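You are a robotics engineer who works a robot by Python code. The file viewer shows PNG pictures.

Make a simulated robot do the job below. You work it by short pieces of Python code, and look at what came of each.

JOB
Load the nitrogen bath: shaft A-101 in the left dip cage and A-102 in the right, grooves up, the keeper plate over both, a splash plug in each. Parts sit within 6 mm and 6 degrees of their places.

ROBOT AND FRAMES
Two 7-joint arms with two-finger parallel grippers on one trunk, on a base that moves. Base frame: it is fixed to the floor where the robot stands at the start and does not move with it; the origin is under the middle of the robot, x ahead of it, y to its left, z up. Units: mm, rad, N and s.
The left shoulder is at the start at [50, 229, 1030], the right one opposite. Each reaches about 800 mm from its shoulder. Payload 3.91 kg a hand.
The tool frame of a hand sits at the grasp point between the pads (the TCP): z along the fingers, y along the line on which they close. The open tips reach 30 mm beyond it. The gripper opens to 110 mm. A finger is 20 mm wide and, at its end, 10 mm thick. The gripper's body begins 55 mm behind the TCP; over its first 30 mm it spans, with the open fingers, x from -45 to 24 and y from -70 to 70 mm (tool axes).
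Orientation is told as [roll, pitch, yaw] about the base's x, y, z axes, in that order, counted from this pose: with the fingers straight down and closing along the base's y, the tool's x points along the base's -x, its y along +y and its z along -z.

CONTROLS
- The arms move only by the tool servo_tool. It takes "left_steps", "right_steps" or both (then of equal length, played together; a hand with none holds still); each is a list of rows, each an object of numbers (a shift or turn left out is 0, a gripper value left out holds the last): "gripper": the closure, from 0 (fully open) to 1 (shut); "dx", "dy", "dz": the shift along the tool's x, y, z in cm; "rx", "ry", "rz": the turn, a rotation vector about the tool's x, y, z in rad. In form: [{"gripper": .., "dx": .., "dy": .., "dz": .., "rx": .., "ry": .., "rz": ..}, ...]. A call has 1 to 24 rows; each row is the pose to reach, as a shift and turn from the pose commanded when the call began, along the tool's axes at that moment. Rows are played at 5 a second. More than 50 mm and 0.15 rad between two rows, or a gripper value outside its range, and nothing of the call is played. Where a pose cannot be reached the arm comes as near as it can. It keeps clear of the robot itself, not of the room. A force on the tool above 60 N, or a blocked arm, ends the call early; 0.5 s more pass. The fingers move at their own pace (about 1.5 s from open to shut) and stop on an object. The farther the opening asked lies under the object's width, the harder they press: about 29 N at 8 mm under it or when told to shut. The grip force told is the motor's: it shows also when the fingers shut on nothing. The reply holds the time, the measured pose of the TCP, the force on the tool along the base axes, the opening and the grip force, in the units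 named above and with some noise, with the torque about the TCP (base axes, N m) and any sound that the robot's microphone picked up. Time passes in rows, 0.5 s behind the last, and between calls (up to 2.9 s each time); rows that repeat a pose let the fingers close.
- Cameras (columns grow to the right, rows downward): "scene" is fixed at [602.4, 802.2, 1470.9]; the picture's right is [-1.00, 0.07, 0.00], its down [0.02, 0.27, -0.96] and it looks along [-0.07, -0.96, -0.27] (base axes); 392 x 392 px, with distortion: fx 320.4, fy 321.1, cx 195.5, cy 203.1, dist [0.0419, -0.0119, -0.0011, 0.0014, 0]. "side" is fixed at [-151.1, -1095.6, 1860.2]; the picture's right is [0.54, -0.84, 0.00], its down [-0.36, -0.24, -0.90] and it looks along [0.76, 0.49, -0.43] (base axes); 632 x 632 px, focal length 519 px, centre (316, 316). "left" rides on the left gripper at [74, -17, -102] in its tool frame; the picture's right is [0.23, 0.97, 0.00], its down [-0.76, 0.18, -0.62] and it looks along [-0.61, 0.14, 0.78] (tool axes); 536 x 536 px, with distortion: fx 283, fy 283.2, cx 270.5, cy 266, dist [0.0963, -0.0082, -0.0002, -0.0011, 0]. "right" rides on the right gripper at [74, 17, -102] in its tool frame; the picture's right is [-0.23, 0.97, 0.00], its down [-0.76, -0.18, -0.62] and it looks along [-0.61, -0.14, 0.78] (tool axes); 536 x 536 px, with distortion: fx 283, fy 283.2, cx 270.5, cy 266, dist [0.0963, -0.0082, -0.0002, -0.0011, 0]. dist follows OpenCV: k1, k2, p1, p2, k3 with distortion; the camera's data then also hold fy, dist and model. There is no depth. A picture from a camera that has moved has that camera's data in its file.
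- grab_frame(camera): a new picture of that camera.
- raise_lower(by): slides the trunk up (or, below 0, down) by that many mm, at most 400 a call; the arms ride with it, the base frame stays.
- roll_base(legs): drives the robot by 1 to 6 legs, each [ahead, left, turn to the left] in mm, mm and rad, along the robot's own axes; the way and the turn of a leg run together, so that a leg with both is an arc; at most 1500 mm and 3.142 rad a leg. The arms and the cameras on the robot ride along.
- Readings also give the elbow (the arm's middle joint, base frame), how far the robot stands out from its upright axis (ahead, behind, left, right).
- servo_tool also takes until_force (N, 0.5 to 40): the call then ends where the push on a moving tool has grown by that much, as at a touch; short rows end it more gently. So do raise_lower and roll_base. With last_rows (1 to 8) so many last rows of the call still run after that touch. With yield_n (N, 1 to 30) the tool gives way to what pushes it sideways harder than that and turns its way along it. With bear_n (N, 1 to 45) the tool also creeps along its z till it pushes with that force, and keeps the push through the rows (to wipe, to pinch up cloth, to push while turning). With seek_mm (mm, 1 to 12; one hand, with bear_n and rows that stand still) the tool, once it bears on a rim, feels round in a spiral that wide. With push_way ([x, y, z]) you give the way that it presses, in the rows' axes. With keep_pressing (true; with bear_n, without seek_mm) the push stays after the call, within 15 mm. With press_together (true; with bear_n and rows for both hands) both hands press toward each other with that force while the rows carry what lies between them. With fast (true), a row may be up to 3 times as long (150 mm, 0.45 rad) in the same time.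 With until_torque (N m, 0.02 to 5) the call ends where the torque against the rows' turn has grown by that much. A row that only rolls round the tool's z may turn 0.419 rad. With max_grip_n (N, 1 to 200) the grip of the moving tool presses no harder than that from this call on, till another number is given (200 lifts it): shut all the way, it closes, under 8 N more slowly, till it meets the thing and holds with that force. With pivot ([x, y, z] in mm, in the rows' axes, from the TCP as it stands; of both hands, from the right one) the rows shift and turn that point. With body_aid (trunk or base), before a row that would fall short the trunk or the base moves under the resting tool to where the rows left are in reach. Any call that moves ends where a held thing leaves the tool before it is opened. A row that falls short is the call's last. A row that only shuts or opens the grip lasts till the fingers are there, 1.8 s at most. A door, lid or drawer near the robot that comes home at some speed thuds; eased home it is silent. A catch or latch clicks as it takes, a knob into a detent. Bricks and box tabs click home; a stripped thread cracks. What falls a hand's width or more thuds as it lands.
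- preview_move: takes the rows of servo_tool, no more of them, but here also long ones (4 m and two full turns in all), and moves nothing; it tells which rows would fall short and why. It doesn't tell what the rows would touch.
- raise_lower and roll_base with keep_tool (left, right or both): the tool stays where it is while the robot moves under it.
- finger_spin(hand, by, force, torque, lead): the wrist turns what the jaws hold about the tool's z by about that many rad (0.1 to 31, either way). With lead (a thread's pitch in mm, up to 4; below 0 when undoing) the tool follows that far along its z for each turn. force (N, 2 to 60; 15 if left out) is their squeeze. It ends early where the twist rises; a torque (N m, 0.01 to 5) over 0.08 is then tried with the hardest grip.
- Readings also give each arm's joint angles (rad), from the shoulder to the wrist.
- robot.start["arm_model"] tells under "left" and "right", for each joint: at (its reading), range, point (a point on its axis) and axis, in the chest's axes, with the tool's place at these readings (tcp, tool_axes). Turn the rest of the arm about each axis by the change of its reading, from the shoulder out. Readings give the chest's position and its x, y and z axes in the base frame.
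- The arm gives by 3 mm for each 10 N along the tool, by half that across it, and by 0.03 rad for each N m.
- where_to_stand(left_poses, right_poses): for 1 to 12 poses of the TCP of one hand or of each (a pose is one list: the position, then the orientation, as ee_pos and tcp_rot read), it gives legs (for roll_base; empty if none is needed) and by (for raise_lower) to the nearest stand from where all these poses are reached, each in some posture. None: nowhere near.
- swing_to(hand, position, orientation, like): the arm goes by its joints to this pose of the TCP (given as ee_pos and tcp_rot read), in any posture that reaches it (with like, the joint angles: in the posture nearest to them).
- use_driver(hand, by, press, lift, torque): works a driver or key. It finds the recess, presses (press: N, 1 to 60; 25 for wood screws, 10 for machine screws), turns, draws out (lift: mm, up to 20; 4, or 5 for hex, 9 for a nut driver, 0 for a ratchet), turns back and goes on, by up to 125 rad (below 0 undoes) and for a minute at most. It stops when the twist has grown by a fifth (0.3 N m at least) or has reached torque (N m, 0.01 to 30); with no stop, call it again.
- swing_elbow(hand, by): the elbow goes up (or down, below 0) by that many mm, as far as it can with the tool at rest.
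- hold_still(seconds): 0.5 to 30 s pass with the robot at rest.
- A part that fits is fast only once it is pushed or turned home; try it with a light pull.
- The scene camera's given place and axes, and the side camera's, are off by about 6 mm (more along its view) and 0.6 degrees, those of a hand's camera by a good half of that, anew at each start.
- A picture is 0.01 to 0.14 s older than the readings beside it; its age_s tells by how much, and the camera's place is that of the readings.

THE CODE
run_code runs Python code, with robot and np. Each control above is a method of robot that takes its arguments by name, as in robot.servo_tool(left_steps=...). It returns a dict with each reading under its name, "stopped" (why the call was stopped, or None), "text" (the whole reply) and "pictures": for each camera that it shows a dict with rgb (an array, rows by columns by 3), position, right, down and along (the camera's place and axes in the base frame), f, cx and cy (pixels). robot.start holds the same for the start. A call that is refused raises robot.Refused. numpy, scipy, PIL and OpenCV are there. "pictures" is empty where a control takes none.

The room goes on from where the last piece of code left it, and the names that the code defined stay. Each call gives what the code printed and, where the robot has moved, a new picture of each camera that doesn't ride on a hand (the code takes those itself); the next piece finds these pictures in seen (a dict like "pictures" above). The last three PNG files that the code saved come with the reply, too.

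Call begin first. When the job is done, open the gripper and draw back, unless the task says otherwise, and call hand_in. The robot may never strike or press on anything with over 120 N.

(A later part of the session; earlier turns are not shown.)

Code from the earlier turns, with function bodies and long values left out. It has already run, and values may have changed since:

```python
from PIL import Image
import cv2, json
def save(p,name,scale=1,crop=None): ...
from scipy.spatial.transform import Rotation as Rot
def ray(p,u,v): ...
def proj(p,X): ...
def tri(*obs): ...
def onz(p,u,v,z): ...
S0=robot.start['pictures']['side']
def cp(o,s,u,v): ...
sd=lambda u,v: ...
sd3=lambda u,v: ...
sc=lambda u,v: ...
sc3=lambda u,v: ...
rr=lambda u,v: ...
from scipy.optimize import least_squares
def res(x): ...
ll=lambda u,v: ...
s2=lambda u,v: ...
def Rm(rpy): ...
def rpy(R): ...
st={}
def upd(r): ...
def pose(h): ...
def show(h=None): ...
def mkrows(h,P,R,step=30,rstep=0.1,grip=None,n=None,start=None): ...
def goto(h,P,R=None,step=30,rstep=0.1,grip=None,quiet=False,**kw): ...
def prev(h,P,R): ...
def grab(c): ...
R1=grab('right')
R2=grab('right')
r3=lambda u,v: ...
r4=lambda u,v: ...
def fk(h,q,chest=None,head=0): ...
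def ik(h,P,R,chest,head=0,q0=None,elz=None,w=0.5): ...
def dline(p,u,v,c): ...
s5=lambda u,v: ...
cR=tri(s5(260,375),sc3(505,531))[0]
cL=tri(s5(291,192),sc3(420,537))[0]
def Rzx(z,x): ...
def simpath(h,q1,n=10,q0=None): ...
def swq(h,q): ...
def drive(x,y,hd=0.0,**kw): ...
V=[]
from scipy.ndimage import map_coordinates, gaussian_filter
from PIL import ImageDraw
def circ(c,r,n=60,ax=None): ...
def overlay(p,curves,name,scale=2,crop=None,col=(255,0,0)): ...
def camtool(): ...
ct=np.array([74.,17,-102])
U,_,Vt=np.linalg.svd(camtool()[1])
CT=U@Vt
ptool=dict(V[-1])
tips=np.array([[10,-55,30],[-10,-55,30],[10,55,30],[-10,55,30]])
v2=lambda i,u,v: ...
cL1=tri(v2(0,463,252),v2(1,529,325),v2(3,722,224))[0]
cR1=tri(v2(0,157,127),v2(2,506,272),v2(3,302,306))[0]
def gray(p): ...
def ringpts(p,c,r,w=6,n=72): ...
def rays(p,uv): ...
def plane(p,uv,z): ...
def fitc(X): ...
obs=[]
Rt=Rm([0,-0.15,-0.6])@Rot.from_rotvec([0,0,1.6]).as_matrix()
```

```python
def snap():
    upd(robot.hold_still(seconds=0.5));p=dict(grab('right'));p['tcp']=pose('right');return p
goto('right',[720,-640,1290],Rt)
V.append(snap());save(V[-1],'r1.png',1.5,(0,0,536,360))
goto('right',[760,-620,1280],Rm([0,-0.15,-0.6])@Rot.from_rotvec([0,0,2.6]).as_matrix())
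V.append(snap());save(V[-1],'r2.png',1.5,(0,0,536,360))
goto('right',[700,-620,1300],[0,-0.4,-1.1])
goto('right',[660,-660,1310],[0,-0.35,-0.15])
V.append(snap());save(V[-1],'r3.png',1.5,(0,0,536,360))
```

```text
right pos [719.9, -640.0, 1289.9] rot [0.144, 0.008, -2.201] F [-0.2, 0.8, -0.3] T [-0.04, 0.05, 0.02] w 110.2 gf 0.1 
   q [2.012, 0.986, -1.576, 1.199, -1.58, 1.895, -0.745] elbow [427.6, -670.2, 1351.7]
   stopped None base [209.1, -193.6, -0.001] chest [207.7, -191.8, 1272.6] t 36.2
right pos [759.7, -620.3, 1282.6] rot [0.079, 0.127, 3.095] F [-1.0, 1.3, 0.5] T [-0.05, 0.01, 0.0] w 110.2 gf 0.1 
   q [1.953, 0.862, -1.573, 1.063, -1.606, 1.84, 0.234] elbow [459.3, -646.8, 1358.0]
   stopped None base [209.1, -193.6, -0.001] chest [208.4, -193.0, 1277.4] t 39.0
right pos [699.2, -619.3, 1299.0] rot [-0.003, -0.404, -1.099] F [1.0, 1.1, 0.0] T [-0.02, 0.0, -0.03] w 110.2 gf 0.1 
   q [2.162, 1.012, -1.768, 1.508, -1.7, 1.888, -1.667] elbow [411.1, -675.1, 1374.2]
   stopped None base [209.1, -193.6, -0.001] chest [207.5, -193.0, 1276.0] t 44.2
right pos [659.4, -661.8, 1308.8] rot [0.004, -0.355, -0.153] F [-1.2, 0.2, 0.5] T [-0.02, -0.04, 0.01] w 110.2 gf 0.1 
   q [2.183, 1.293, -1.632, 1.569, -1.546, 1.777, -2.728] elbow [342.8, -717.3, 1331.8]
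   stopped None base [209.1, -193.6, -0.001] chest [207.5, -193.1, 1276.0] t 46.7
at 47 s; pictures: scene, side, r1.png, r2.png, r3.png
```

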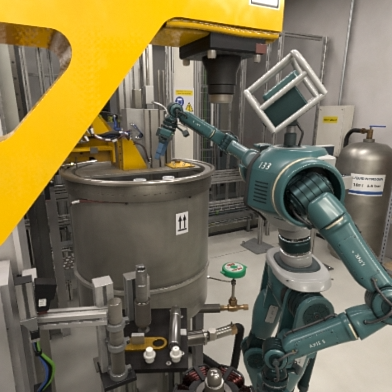

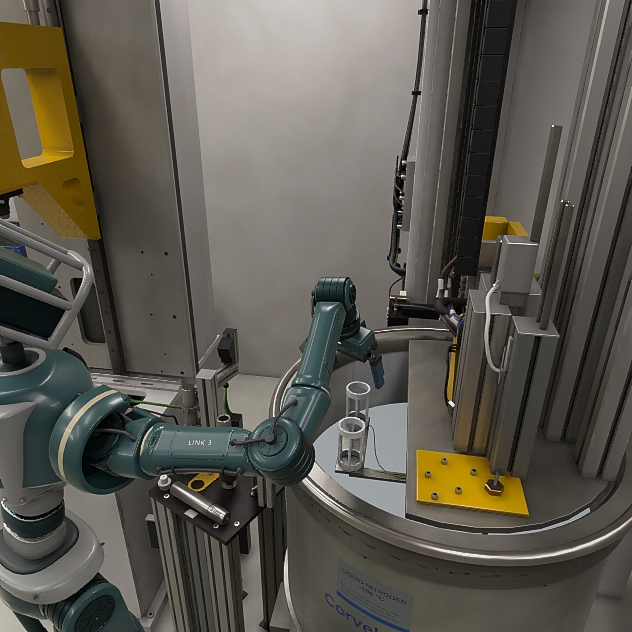

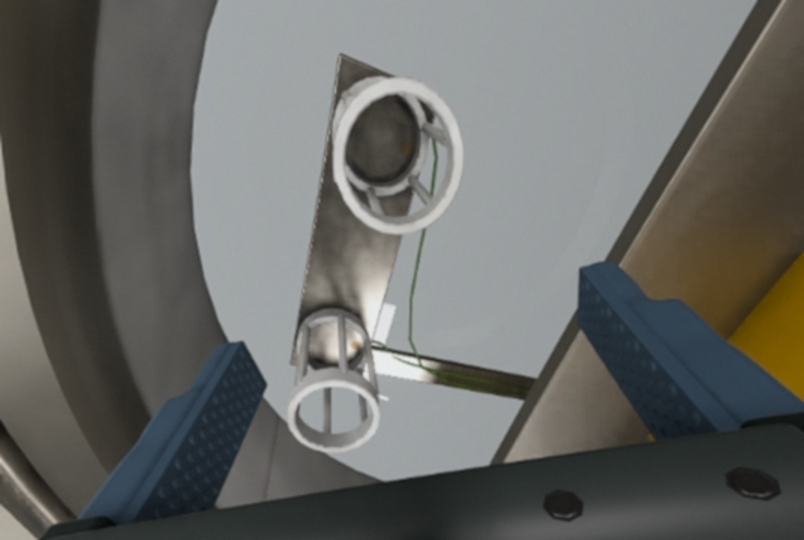

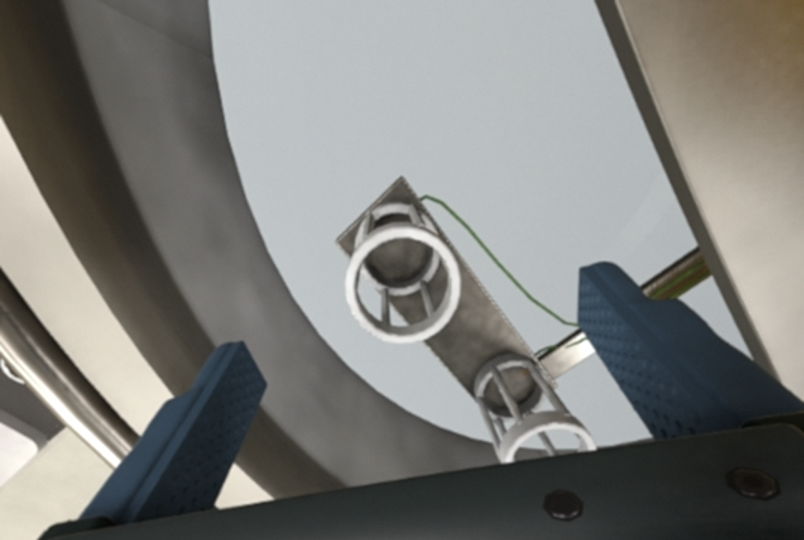

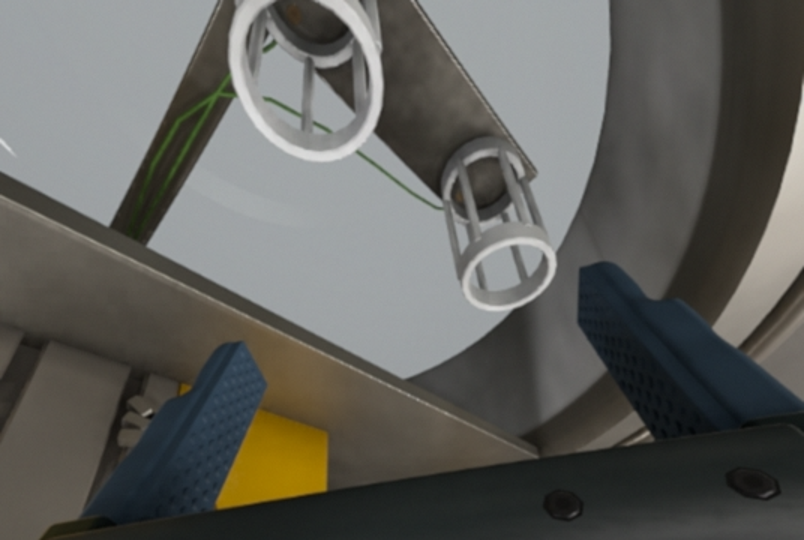

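```python
v15=lambda i,u,v:(V[i],)+cp((0,0),1.5,u,v)
for i,k,(u,v) in [(4,0,(398,155)),(4,1,(334,413)),(5,0,(403,283)),(6,0,(508,273)),(6,1,(306,68))]:
    c=onz(*v15(i,u,v),1180);r=26.5
    for it in range(3):
        uv=ringpts(V[i],c,r);x,e=fitc(plane(V[i],uv,1180));c=np.r_[x[:2],1180];r=x[2]
    print(i,k,x.round(2),round(e,2),len(uv),V[i]['position']);obs.append((V[i],k,uv))
def corr(p,he,dp=None):
    C=np.stack([p['right'],p['down'],p['along']],1);U,_,Vt=np.linalg.svd(C);C=U@Vt
    pos=np.array(p['position'],float)+C@he[:3];C=C@Rot.from_rotvec(he[3:6]).as_matrix()
    if dp is not None: pos=pos+dp[:3];C=Rot.from_rotvec(dp[3:]).as_matrix()@C
    q=dict(p);q.update(position=pos,right=C[:,0],down=C[:,1],along=C[:,2]);return q
vid={id(p):i for i,p in enumerate(V)}
tipuv=np.array([cp((0,0),2,*q) for q in [(324,456),(355,512),(773,358),(771,428)]])
def f(x,usetips):
    he=x[:6];c=[x[6:8],x[8:10]];z=x[10];r=x[11];dps=x[15:].reshape(-1,6);e=[]
    for p,k,uv in obs:
        q=corr(p,he,dps[vid[id(p)]]);X=plane(q,uv,z);e.append((np.linalg.norm(X[:,:2]-c[k],axis=1)-r)/0.5)
    e+= [he[:3]/3.0,he[3:]/0.006,(dps[:,:3]/0.5).ravel(),(dps[:,3:]/0.002).ravel()]
    hw,hy,tz=x[12:15]
    e.append([(hw-10)/1,(hy-55.1)/1.5,(tz-30)/1])
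    if usetips: e.append(((proj(corr(ptool,he),[[hw,-hy,tz],[-hw,-hy,tz],[hw,hy,tz],[-hw,hy,tz]])-tipuv)/0.8).ravel())
    return np.concatenate(e)
x0=np.r_[np.zeros(6),760,-624,628,-681,1180,26.5,10,55,30,np.zeros(6*len(V))]
for ut in (0,1):
    s=least_squares(f,x0,args=(ut,),x_scale='jac');cov=np.linalg.inv(s.jac.T@s.jac)
    print(s.x[:15].round(4),'\n sd',np.sqrt(np.diag(cov))[:15].round(3),s.cost);print(s.x[15:].reshape(-1,6).round(3))
    print((proj(corr(ptool,s.x[:6]),tips)-tipuv).round(1))
```

```text
4 0 [ 759.28 -623.66   26.67] 0.24 72 [ 764.8 -583.3 1395. ]
4 1 [ 625.22 -681.78   26.76] 0.24 72 [ 764.8 -583.3 1395. ]
5 0 [ 756.21 -623.01   26.72] 0.13 72 [ 817.5 -632.6 1392.5]
6 0 [ 760.31 -622.48   26.27] 0.23 72 [ 558.2 -629.5 1379. ]
6 1 [ 627.83 -679.62   26.4 ] 0.16 53 [ 558.2 -629.5 1379. ]
[-1.155000e+00  7.600000e-03  5.377900e+00  3.300000e-03  5.000000e-03
  1.200000e-03  7.573427e+02 -6.232595e+02  6.295382e+02 -6.788549e+02
  1.184920e+03  2.549250e+01  1.000000e+01  5.510000e+01  3.000000e+01] 
 sd [0.703 1.456 1.421 0.002 0.003 0.002 0.635 0.37  0.613 0.474 1.874 0.087
 1.    1.5   1.   ] 85.37017109796577
[[ 0.159 -0.377  0.412 -0.002  0.001  0.001]
 [-0.187  0.016 -0.309  0.     0.001 -0.   ]
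 [ 0.157  0.641 -0.111  0.002 -0.001  0.001]
 [ 0.047 -0.244 -0.497  0.001 -0.    -0.001]
 [-0.294  0.115 -0.194  0.002  0.002 -0.001]
 [ 0.19  -0.109  0.033 -0.001 -0.001  0.   ]
 [-0.074 -0.042  0.665  0.001 -0.003  0.001]]
[[ 0.2 -1.3]
 [ 1.6  1.5]
 [-2.  -0.4]
 [-2.1  3. ]]
[-1.2835000e+00  3.9820000e-01  5.0801000e+00  3.3000000e-03
  4.9000000e-03  1.9000000e-03  7.5716590e+02 -6.2327670e+02
  6.2934270e+02 -6.7880310e+02  1.1853984e+03  2.5489000e+01
  9.1511000e+00  5.5898600e+01  3.0078300e+01] 
 sd [0.495 0.623 0.892 0.002 0.003 0.002 0.4   0.336 0.432 0.423 0.863 0.086
 0.217 0.365 0.924] 86.23607133650725
[[ 0.196 -0.378  0.425 -0.002  0.001  0.001]
 [-0.175  0.042 -0.311  0.     0.001 -0.   ]
 [ 0.15   0.703 -0.115  0.002 -0.001  0.001]
 [ 0.048 -0.263 -0.5    0.001  0.    -0.001]
 [-0.267  0.088 -0.178  0.002  0.002 -0.001]
 [ 0.16  -0.229  0.035 -0.001 -0.001  0.   ]
 [-0.112  0.037  0.645  0.001 -0.002  0.001]]
[[ 0.7 -1.9]
 [ 2.1  0.9]
 [-1.9 -1.1]
 [-2.1  2.3]]
at 47 s; pictures: none, as the robot has not moved
```

```python
HE=s.x[:6].copy();DP=s.x[15:].reshape(-1,6)
CL=np.r_[s.x[6:8],s.x[10]];CR=np.r_[s.x[8:10],s.x[10]]
W=[corr(p,HE,DP[i]) for i,p in enumerate(V)]
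w=lambda i,sc_,u,v:(W[i],)+cp((0,0),sc_,u,v)
print('plate corner',tri(w(1,2,603,114),w(2,2,822,207),w(4,1.5,341,55),w(5,1.5,336,240),w(6,1.5,537,177)))
print('lid corner',tri(w(0,2,635,430),w(1,2,750,563),w(6,1.5,540,456)))
a=overlay(W[3],[circ(CL,23,40),circ(CL,28,40),circ(CL-[0,0,100],23,40),circ(CR,23,40),circ(CR,28,40),circ(CR-[0,0,100],23,40)],'o.png',3.5,(90,0,420,200))
a=overlay(W[4],[circ(CL,23,40),circ(CL,28,40),circ(CL-[0,0,100],23,40),circ(CR,23,40),circ(CR,28,40),circ(CR-[0,0,100],23,40)],'o2.png',4,(170,20,330,310))
```

```text
plate corner (array([ 772.7, -585.7, 1085.8]), [1.3, 0.5, 1.0, 1.1, 1.3])
lid corner (array([1008.3, -633.5, 1200.2]), [1.2, 1.3, 0.2])
at 47 s; pictures: o.png, o2.png
```

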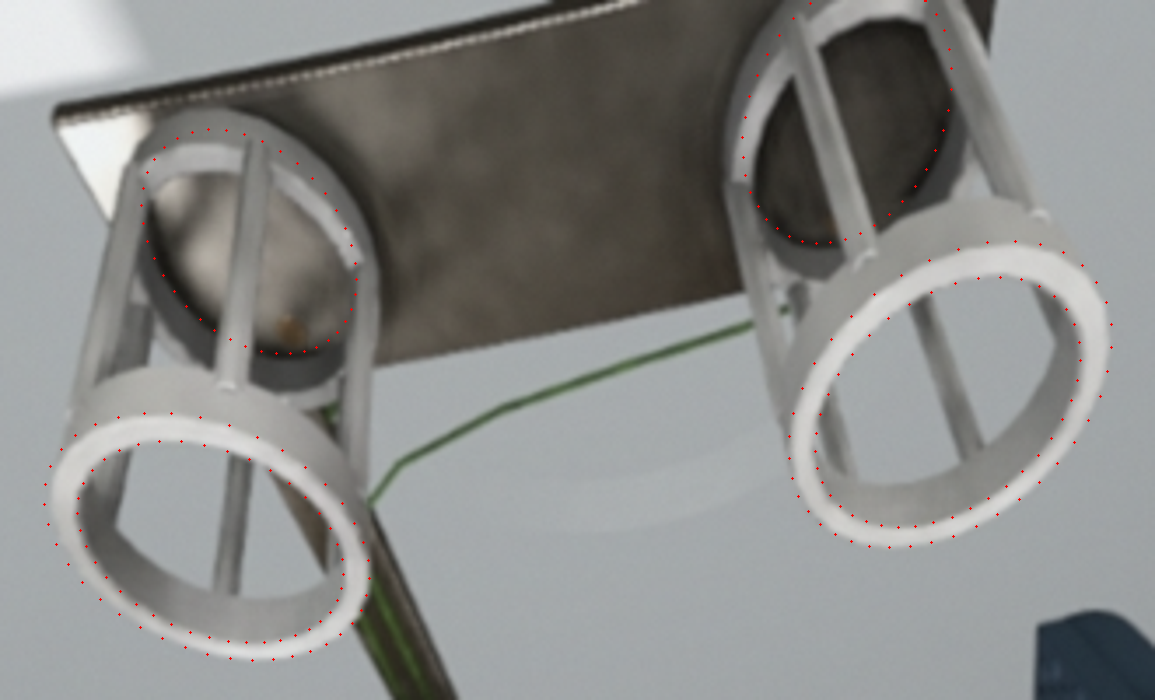

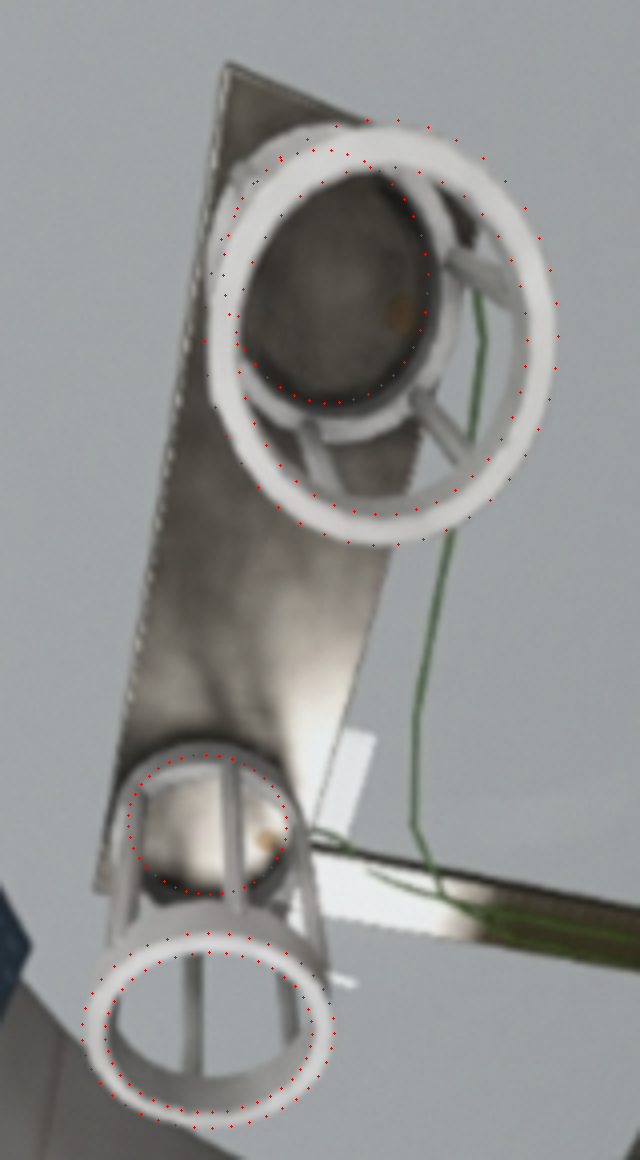

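```python
goto('right',[640,-500,1380],[0,-0.5,-0.4])
drive(110,-20)
upd(robot.raise_lower(by=-245));show()
print(st['stands out'])
goto('right',[570,-230,1000],[0,-0.2,-0.1])
goto('right',[585,-215,860],[0,0.0,0])
T=[snap()];save(T[-1],'r1.png',2.2,(0,0,536,360))
```

```text
right pos [639.1, -497.6, 1378.8] rot [0.0, -0.505, -0.4] F [0.0, -0.2, -0.1] T [0.0, 0.01, 0.0] w 110.2 gf 0.2 
   q [2.33, 0.991, -1.599, 1.829, -1.492, 1.88, -1.963] elbow [392.5, -671.9, 1402.6]
   stopped None base [209.1, -193.6, -0.001] chest [207.6, -193.2, 1276.5] t 48.8
right pos [543.6, -327.3, 1377.3] rot [0.002, -0.503, -0.4] F [0.0, -0.2, -0.4] T [-0.02, -0.03, 0.01] w 110.2 gf 0.1 
   q [2.328, 0.995, -1.597, 1.827, -1.492, 1.878, -1.967] elbow [295.4, -500.5, 1402.4]
   stopped None base [108.7, -21.3, 0.002] chest [111.0, -22.3, 1275.4] t 51.0
left pos [249.5, 324.5, 443.3] rot [0.123, -0.008, 0.247] F [-0.1, 0.2, -0.2] T [-0.04, 0.01, 0.03] w 110.2 gf 0.0 
   q [-0.653, 0.442, -0.089, 1.747, 0.204, -1.094, 0.487] elbow [6.8, 337.7, 799.4]
right pos [542.7, -325.9, 1135.0] rot [0.002, -0.503, -0.4] F [-0.1, -0.2, -0.4] T [-0.02, -0.05, 0.0] w 110.2 gf 0.1 
   q [2.323, 0.998, -1.595, 1.834, -1.494, 1.876, -1.965] elbow [295.7, -502.8, 1160.6]
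   stopped None base [108.4, -21.0, 0.002] chest [109.7, -22.0, 1032.9] t 54.5
[478.0, 295.0, 422.0, 542.0]
right pos [570.3, -230.2, 999.2] rot [-0.002, -0.201, -0.097] F [0.2, -0.4, -0.2] T [-0.03, 0.04, -0.02] w 110.2 gf 0.1 
   q [2.039, 0.833, -1.665, 1.826, -1.382, 1.644, -2.058] elbow [359.7, -465.4, 1128.2]
   stopped None base [108.4, -21.0, 0.002] chest [110.6, -21.6, 1029.5] t 56.1
right pos [584.6, -217.3, 857.5] rot [-0.001, 0.003, -0.005] F [-0.2, 0.0, -0.6] T [0.04, -0.02, -0.01] w 110.2 gf 0.0 
   q [1.765, 0.757, -1.775, 1.73, -1.44, 1.482, -2.185] elbow [393.5, -447.4, 1077.1]
   stopped None base [108.4, -21.0, 0.002] chest [109.7, -20.7, 1030.4] t 57.5
at 58 s; pictures: scene, side, r1.png
```

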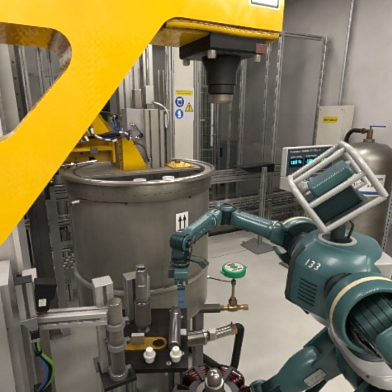

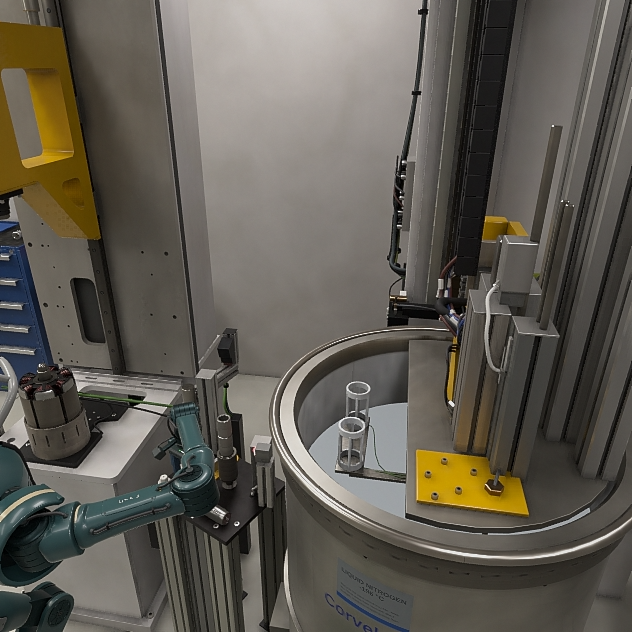

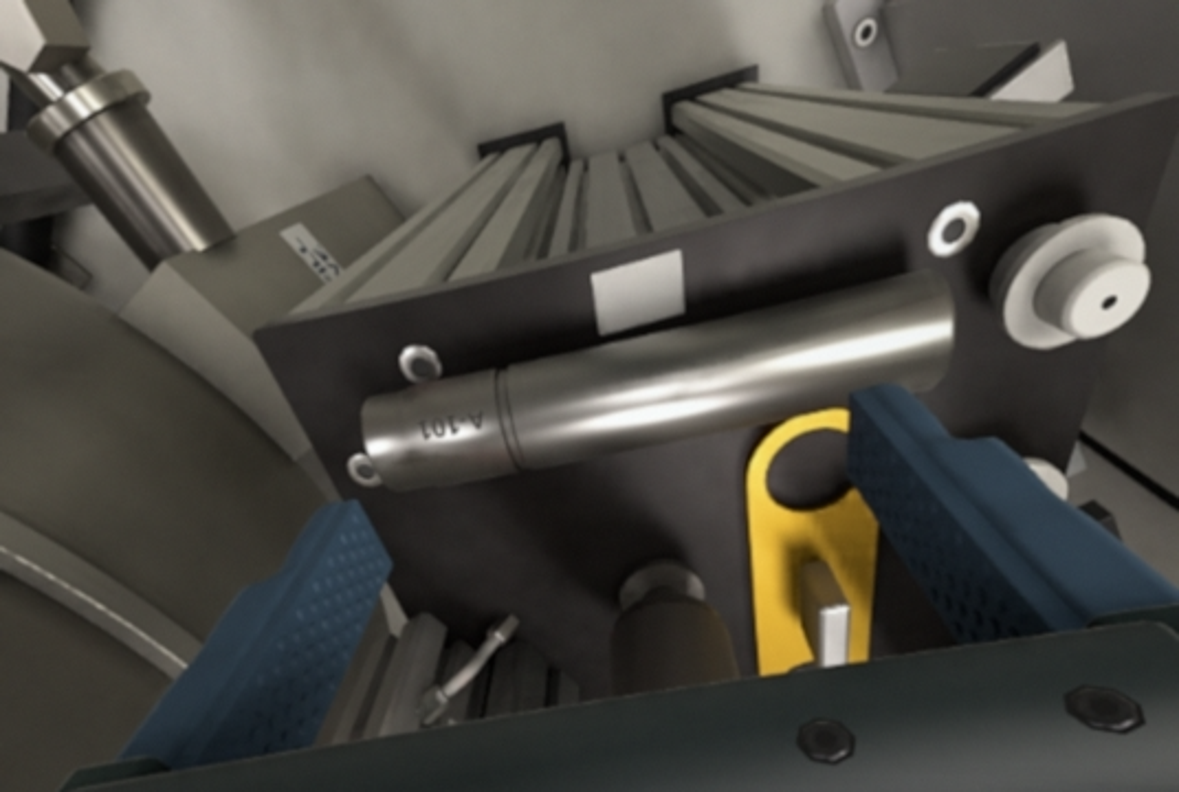

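```python
goto('right',[610,-110,860],[0,-0.1,0.0])
T.append(snap());save(T[-1],'r1.png',2.2,(0,0,536,360))
goto('right',[595,-130,870],[0,0.0,-1.57])
T.append(snap());save(T[-1],'r2.png',2.2,(0,0,536,360))
goto('right',[595,-230,840],[0,0.35,-1.57])
T.append(snap());save(T[-1],'r3.png',2.2,(0,0,536,360))
```

```text
right pos [608.3, -109.1, 863.1] rot [-0.001, -0.099, 0.002] F [-1.0, 0.5, 0.6] T [-0.02, -0.02, 0.01] w 110.2 gf 0.1 
   q [1.77, 0.456, -1.765, 1.602, -1.484, 1.419, -2.011] elbow [444.0, -371.2, 1080.5]
   stopped None base [108.4, -20.9, 0.002] chest [109.2, -20.1, 1027.2] t 59.7
right pos [596.0, -129.9, 869.5] rot [0.002, 0.009, -1.574] F [0.0, -0.2, 1.1] T [-0.01, 0.02, -0.01] w 110.2 gf 0.0 
   q [1.801, 0.504, -1.792, 1.606, -1.37, 1.45, -0.503] elbow [433.4, -383.0, 1087.4]
   stopped None base [108.4, -21.0, 0.002] chest [109.2, -20.4, 1028.0] t 63.8
right pos [595.3, -230.7, 839.2] rot [0.005, 0.351, -1.564] F [1.8, -0.1, 0.4] T [0.0, 0.01, 0.01] w 110.2 gf 0.0 
   q [1.67, 0.925, -1.735, 1.686, -1.257, 1.243, -0.876] elbow [363.9, -487.4, 1044.2]
   stopped None base [108.4, -20.9, 0.002] chest [110.2, -21.9, 1026.9] t 65.6
at 66 s; pictures: scene, side, r1.png, r2.png, r3.png
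```

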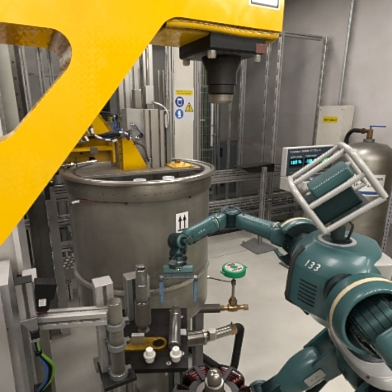

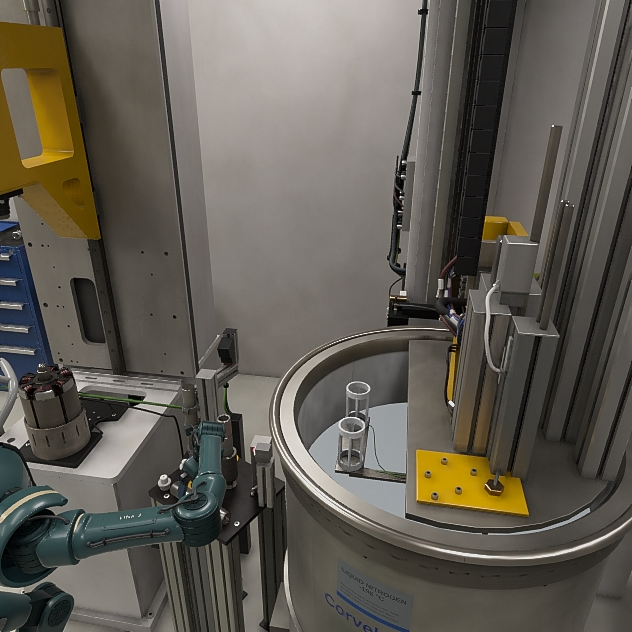

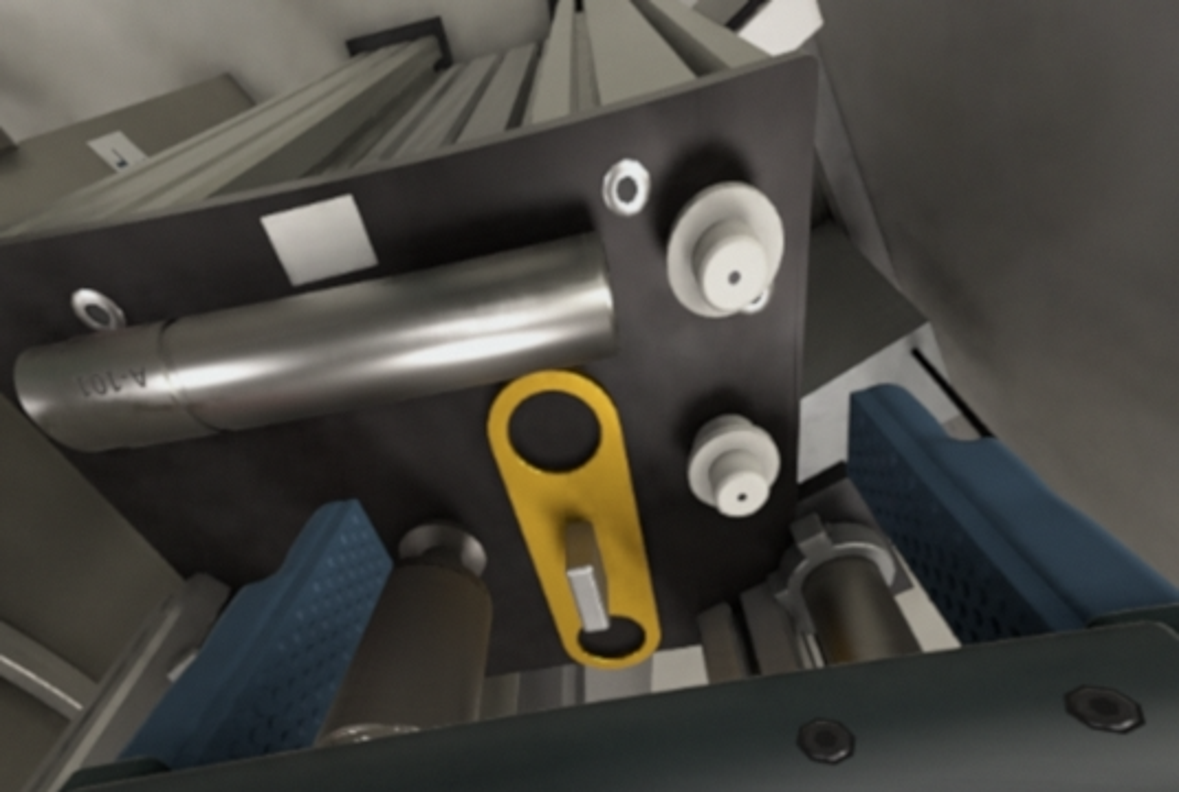

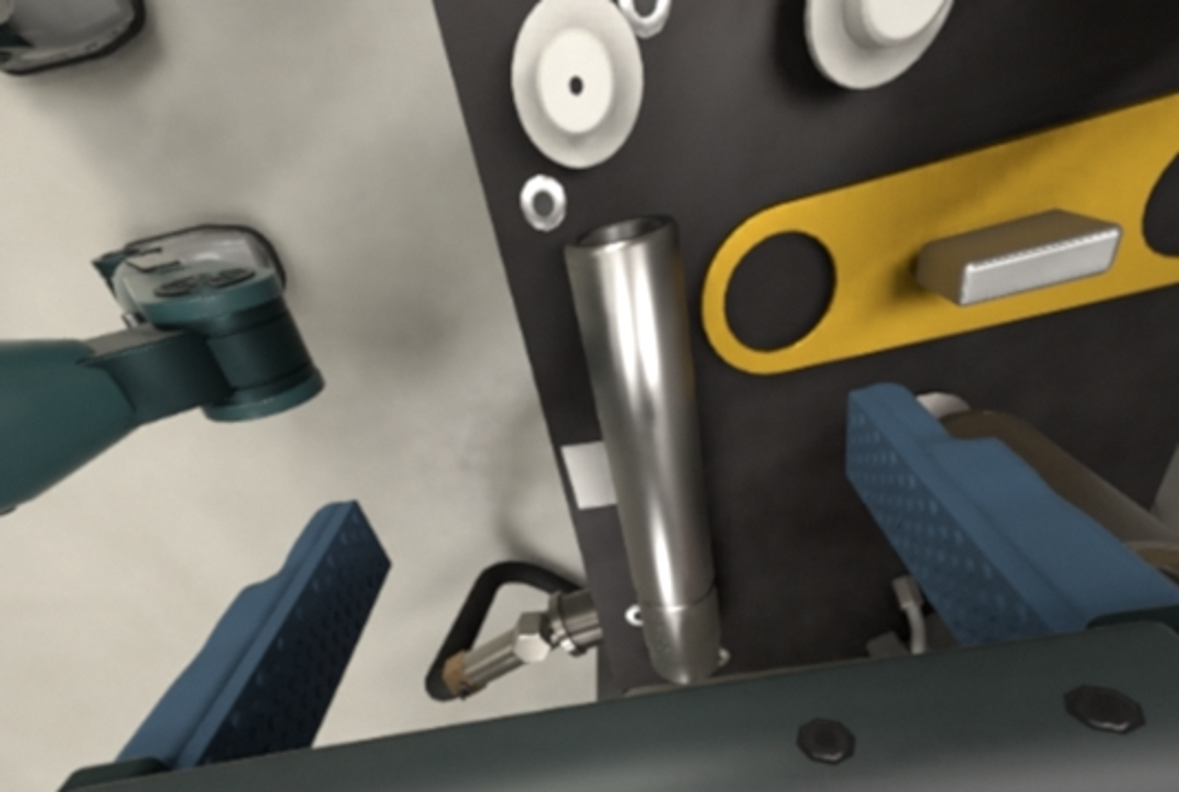

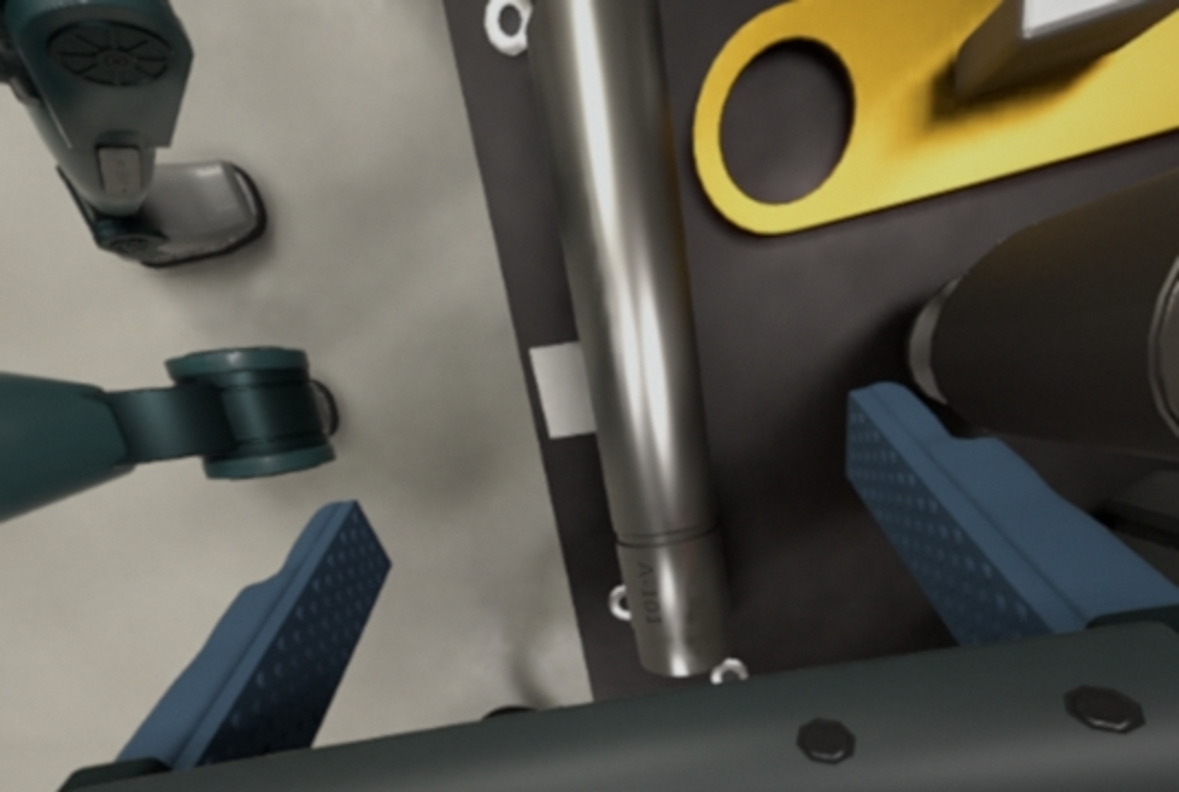

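```python
TW=[corr(p,HE) for p in T];TW.append(corr(R1,HE));TW.append(corr(R2,HE))
t=lambda i,u,v:(TW[i],)+cp((0,0),2.2,u,v)
print('label corner a',tri(t(0,591,275),t(1,262,218),t(2,575,510),t(3,552,438),t(4,603,274)))
print('label corner b',tri(t(0,682,251),t(1,351,195),t(2,561,447),t(3,531,349),t(4,680,254)))
print('bolt +y',tri(t(0,954,229),t(1,626,188),t(2,543,203),t(3,511,20),t(4,907,237)))
print('bolt -y',tri(t(0,420,366),t(1,97,312),t(3,622,602),t(4,455,351)))
print('plug1 top',tri(t(0,1109,302),t(1,734,277),t(2,576,85),t(4,1019,315)))
print('plug2 top',tri(t(1,742,497),sd(282,425),sc(416,592)))
print('keeper hole1',tri(t(1,555,431),t(2,780,291),t(3,787,120),t(4,787,434)))
print('tab near +y',tri(t(0,848,603),t(1,592,567),t(2,964,264),t(4,811,547)))
print('tab near -y',tri(t(0,820,608),t(1,568,571),t(2,960,304),t(3,1025,38),t(4,789,550)))
print('tab far +y',tri(t(1,609,627),t(2,1121,225),t(4,811,600)))
print('tab far -y',tri(t(1,586,631),t(2,1110,270),t(4,788,603)))
sil=[t(0,420,386),t(0,560,352),t(0,750,311),t(0,900,277),t(0,440,484),t(0,600,455),t(0,740,428),t(1,250,305),t(1,450,264),t(1,260,421),t(1,470,385),t(2,568,270),t(2,600,420),t(2,630,565),t(2,683,260),t(2,700,420),t(2,711,560),t(3,540,100),t(3,582,350),t(3,610,510),t(3,668,80),t(3,697,330),t(3,714,500)]
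def cylres(x,sil):
    a=np.array([x[0],-200,x[1]]);d=np.array([x[2],1,0]);d=d/np.linalg.norm(d);e=[]
    for o_ in sil:
        o,r=ray(*o_);n=np.cross(r,d);e.append(abs((a-o)@n)/np.linalg.norm(n)-x[3])
    return np.array(e)
s_=least_squares(cylres,[606,727,0,20],args=(sil,));print(s_.x,s_.fun.round(1))
```

```text
label corner a (array([ 567.1, -214.7,  702.3]), [0.9, 2.1, 1.9, 1.2, 0.9])
label corner b (array([ 567.6, -181.5,  701.7]), [0.8, 1.1, 1.2, 0.8, 1.1])
bolt +y (array([585.2, -90. , 702.6]), [1.2, 1.0, 1.6, 0.7, 1.4])
bolt -y (array([ 582.8, -288.2,  703.8]), [0.9, 1.6, 1.1, 0.3])
plug1 top (array([605.2, -62.8, 747.3]), [1.4, 1.1, 1.3, 1.1])
plug2 top (array([688.9, -63.5, 752.2]), [2.3, 1.5, 1.7])
keeper hole1 (array([ 665.5, -137.1,  707.3]), [0.6, 1.5, 0.2, 0.9])
tab near +y (array([ 713.8, -133.2,  743.7]), [1.9, 1.6, 1.2, 0.5])
tab near -y (array([ 714.6, -144.9,  742.8]), [1.8, 1.6, 1.9, 0.4, 1.0])
tab far +y (array([ 752.7, -133.2,  748.3]), [0.9, 1.1, 0.2])
tab far -y (array([ 754.3, -145.6,  746.7]), [1.1, 1.4, 0.4])
[6.08114898e+02 7.17999993e+02 3.15134264e-02 1.98593410e+01] [-0.7  1.3  0.9  0.4 -0.9 -0.6 -0.5 -1.7 -1.2  0.3  1.1  0.6 -0.2 -0.6
  0.3  1.4  0.4  0.   0.5  0.6 -0.7  0.1 -0.8]
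at 66 s; pictures: none, as the robot has not moved
```

```python
Traw=T+[R1]
pts={'la':[(0,591,275),(1,262,218),(2,575,510),(3,552,438),(4,603,274)],
'lb':[(0,682,251),(1,351,195),(2,561,447),(3,531,349),(4,680,254)],
'b1':[(0,954,229),(1,626,188),(2,543,203),(3,511,20),(4,907,237)],
'b2':[(0,420,366),(1,97,312),(3,622,602),(4,455,351)],
'p1':[(0,1109,302),(1,734,277),(2,576,85),(4,1019,315)],
't1':[(0,848,603),(1,592,567),(2,964,264),(4,811,547)],
't2':[(0,820,608),(1,568,571),(2,960,304),(3,1025,38),(4,789,550)],
't3':[(1,609,627),(2,1121,225),(4,811,600)],'t4':[(1,586,631),(2,1110,270),(4,788,603)]}
names=list(pts);X0=np.array([tri(*[t(*o) for o in pts[n]])[0] for n in names])
n1=len(x0)
def g(x):
    e=[f(x[:n1],1)];he=x[:6];dt=x[n1:n1+30].reshape(5,6);X=x[n1+30:].reshape(-1,3)
    cams=[corr(Traw[i],he,dt[i]) for i in range(5)]
    for j,n in enumerate(names):
        for i,u,v in pts[n]: e.append((proj(cams[i],X[j])[0]-cp((0,0),2.2,u,v))/(1.2 if n[0]=='t' else 0.6))
    e+=[(dt[:,:3]/0.5).ravel(),(dt[:,3:]/0.002).ravel()]
    return np.concatenate(e)
s2_=least_squares(g,np.r_[s.x,np.zeros(30),X0.ravel()],x_scale='jac')
print(s2_.x[:15].round(4),s2_.cost);print(s2_.x[15:n1+30].reshape(-1,6).round(3));print(dict(zip(names,s2_.x[n1+30:].reshape(-1,3).round(1).tolist())))
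TW=[corr(Traw[i],s2_.x[:6],s2_.x[n1:n1+30].reshape(5,6)[i]) for i in range(5)]+[corr(R2,s2_.x[:6])]
sil=[t(0,420,386),t(0,560,352),t(0,750,311),t(0,900,277),t(0,440,484),t(0,600,455),t(0,740,428),t(1,250,305),t(1,450,264),t(1,260,421),t(1,470,385),t(2,568,270),t(2,600,420),t(2,630,565),t(2,683,260),t(2,700,420),t(2,711,560),t(3,540,100),t(3,582,350),t(3,610,510),t(3,668,80),t(3,697,330),t(3,714,500)]
s_=least_squares(cylres,[606,727,0,20],args=(sil,));print(s_.x,s_.fun.round(1))
def cy(y,r=20,x=607.5,z=722,k=0.025):
    a=np.linspace(0,2*np.pi,40);return np.stack([x+k*(y+200)+r*np.cos(a),y-k*r*np.cos(a),z+r*np.sin(a)],1)
overlay(TW[0],[cy(-100),cy(-310),cy(-255)],'o.png',3,(120,80,480,260));overlay(TW[2],[cy(-100),cy(-310),cy(-255)],'o2.png',3,(200,60,400,340));
```

```text
[-7.8670000e-01  3.0770000e-01  4.8483000e+00  3.4000000e-03
  1.5000000e-03  2.4000000e-03  7.5726910e+02 -6.2333580e+02
  6.2912740e+02 -6.7862580e+02  1.1851579e+03  2.5524400e+01
  9.1752000e+00  5.6061400e+01  3.0301800e+01] 101.43561899066587
[[ 0.32  -0.262  0.509 -0.002 -0.     0.002]
 [-0.056  0.042 -0.293  0.     0.     0.   ]
 [ 0.086  0.816 -0.117  0.002 -0.001  0.002]
 [ 0.051 -0.302 -0.533  0.001 -0.    -0.   ]
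 [-0.33  -0.059 -0.271  0.001  0.001 -0.001]
 [ 0.113 -0.322 -0.005 -0.001 -0.001  0.   ]
 [-0.186  0.088  0.711  0.002 -0.003  0.001]
 [ 0.31   0.041  0.227  0.001 -0.002 -0.001]
 [-0.414 -0.271  0.292 -0.002  0.001 -0.002]
 [-0.012  0.472 -0.178  0.002 -0.     0.001]
 [-0.075  0.048 -0.022  0.     0.     0.   ]
 [ 0.191 -0.29  -0.319 -0.002 -0.    -0.001]]
{'la': [567.0, -215.0, 701.3], 'lb': [567.2, -181.7, 701.3], 'b1': [585.2, -90.0, 702.2], 'b2': [582.1, -288.2, 704.9], 'p1': [605.7, -62.7, 746.1], 't1': [714.8, -133.8, 742.2], 't2': [714.8, -145.2, 742.6], 't3': [755.3, -134.1, 744.9], 't4': [756.6, -146.8, 743.6]}
[6.07768869e+02 7.18968104e+02 3.28122364e-02 1.97628516e+01] [-1.1  0.8  0.3 -0.3 -0.4 -0.   0.1 -0.4 -0.1 -0.7  0.1  0.5 -0.3 -0.7
  0.4  1.5  0.4  0.1  0.6  0.6 -0.7  0.1 -0.8]
at 66 s; pictures: o.png, o2.png
```

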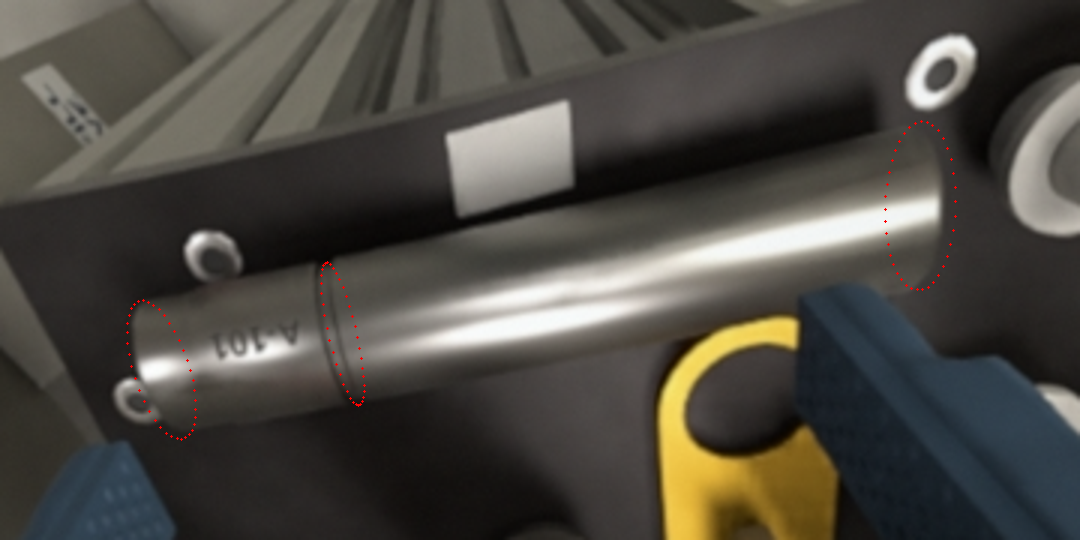

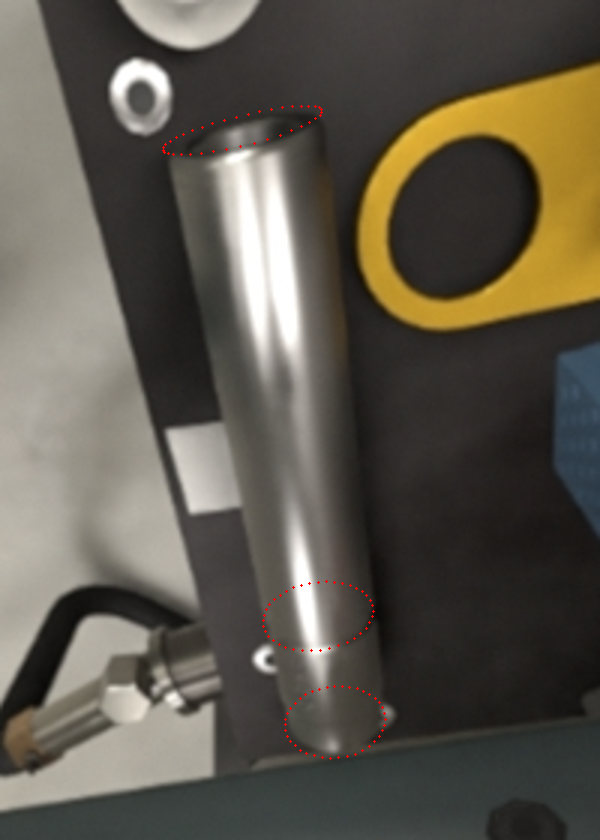

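```python
HE=s2_.x[:6].copy();CL=np.r_[s2_.x[6:8],s2_.x[10]];CR=np.r_[s2_.x[8:10],s2_.x[10]]
def snapc(): return corr(snap(),HE)
def G(wd): return float(np.clip(1-wd/110.2,0,1))
d=np.array([0.03,1,0]);d/=np.linalg.norm(d);ez=np.array([0,0,1.]);a=np.radians(45)
RA=Rzx(np.sin(a)*d-np.cos(a)*ez,np.cos(a)*d+np.sin(a)*ez)
cc=np.array([607.7+0.03*(-37),-237,721.2]);PA=cc-17*RA[:,2];print(PA)
goto('right',PA+[0,0,60],RA,grip=G(64))
p=snapc();show('right')
overlay(p,[cy(-103,x=607.7,z=721,k=.03),cy(-307,x=607.7,z=721,k=.03),cy(-256,x=607.7,z=721,k=.03),cy(-200,x=607.7,z=721,k=.03)],'o.png',2,(0,0,536,360));
```

```text
[ 606.22953771 -249.01540956  733.22081528]
right pos [608.8, -248.0, 793.6] rot [0.005, 0.789, -1.598] F [1.1, -0.5, 0.8] T [0.0, 0.01, -0.02] w 63.9 gf 0.0 
   q [1.36, 1.019, -1.587, 1.501, -0.888, 1.058, -1.339] elbow [336.0, -502.9, 990.3]
   stopped None base [108.4, -21.0, 0.002] chest [110.1, -22.2, 1026.9] t 67.5
right pos [608.7, -248.1, 793.6] rot [0.005, 0.787, -1.599] F [0.7, 0.0, 0.1] T [-0.02, -0.01, -0.02] w 63.9 gf 0.0 
   q [1.361, 1.021, -1.587, 1.503, -0.89, 1.056, -1.337] elbow [335.5, -505.6, 992.1]
   stopped None base [108.4, -21.0, 0.002] chest [110.1, -22.3, 1026.9] t 68.0
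at 68 s; pictures: scene, side, o.png
```

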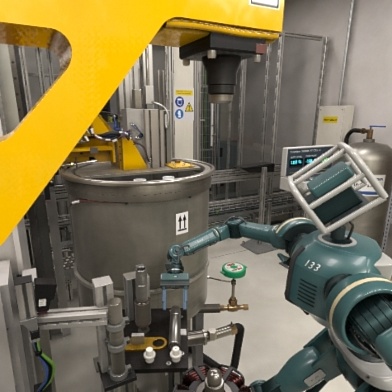

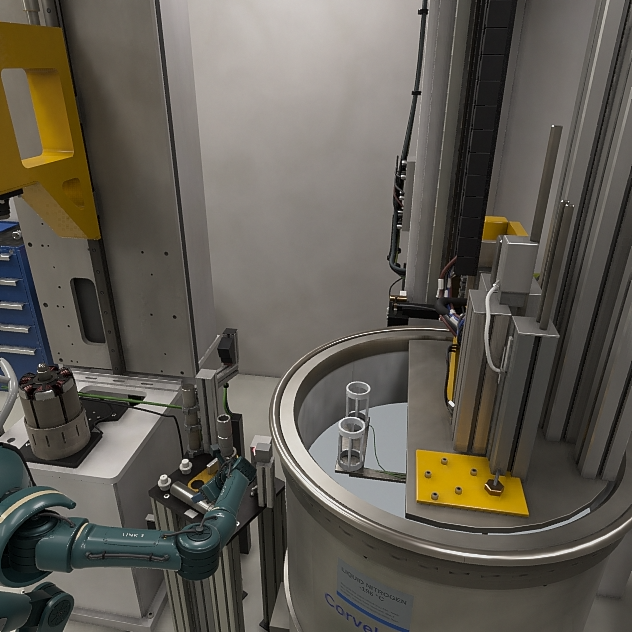

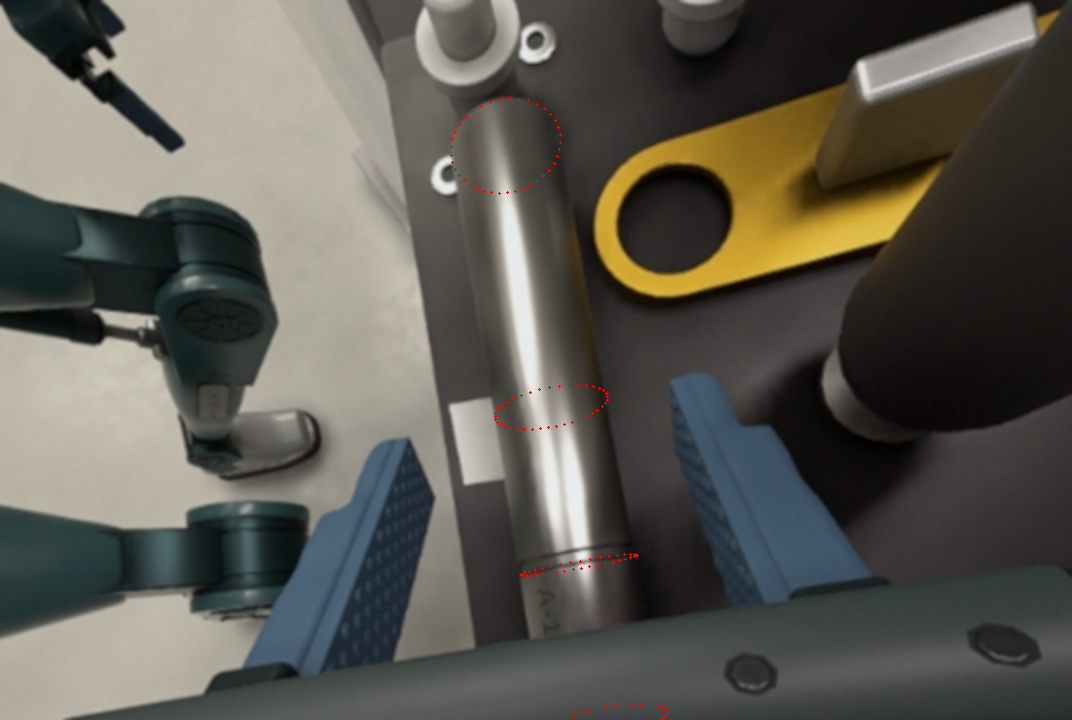

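```python
def hold(t=0.5):
    return upd(robot.hold_still(seconds=t))
def grip(g,h='right',**kw):
    r=upd(robot.servo_tool(**{h+'_steps':[{'gripper':float(g)}]*3},**kw));show(h);return r
goto('right',PA+[0,0,25],RA,step=10,until_force=8,quiet=True);hold()
goto('right',PA+[0,0,1],RA,step=6,until_force=8)
hold();show('right')
p=snapc()
overlay(p,[cy(-103,x=607.7,z=721,k=.03),cy(-254,x=607.7,z=721,k=.03),cy(-200,x=607.7,z=721,k=.03)],'o.png',2,(0,0,536,360));
```

```text
right pos [606.6, -250.2, 734.3] rot [0.003, 0.78, -1.591] F [-0.1, -0.7, 0.4] T [-0.06, -0.02, -0.04] w 63.9 gf 0.1 
   q [1.244, 0.965, -1.609, 1.407, -0.878, 0.991, -1.466] elbow [342.7, -493.2, 968.2]
   stopped None base [108.4, -20.9, 0.002] chest [109.4, -20.6, 1031.8] t 72.1
right pos [606.6, -250.5, 734.1] rot [-0.003, 0.783, -1.597] F [-0.7, 0.3, 0.4] T [-0.03, 0.0, 0.01] w 63.9 gf 0.2 
   q [1.243, 0.965, -1.607, 1.407, -0.874, 0.991, -1.466] elbow [344.3, -492.4, 968.3]
   stopped None base [108.4, -21.0, 0.002] chest [109.4, -20.7, 1031.8] t 72.6
at 73 s; pictures: scene, side, o.png
```

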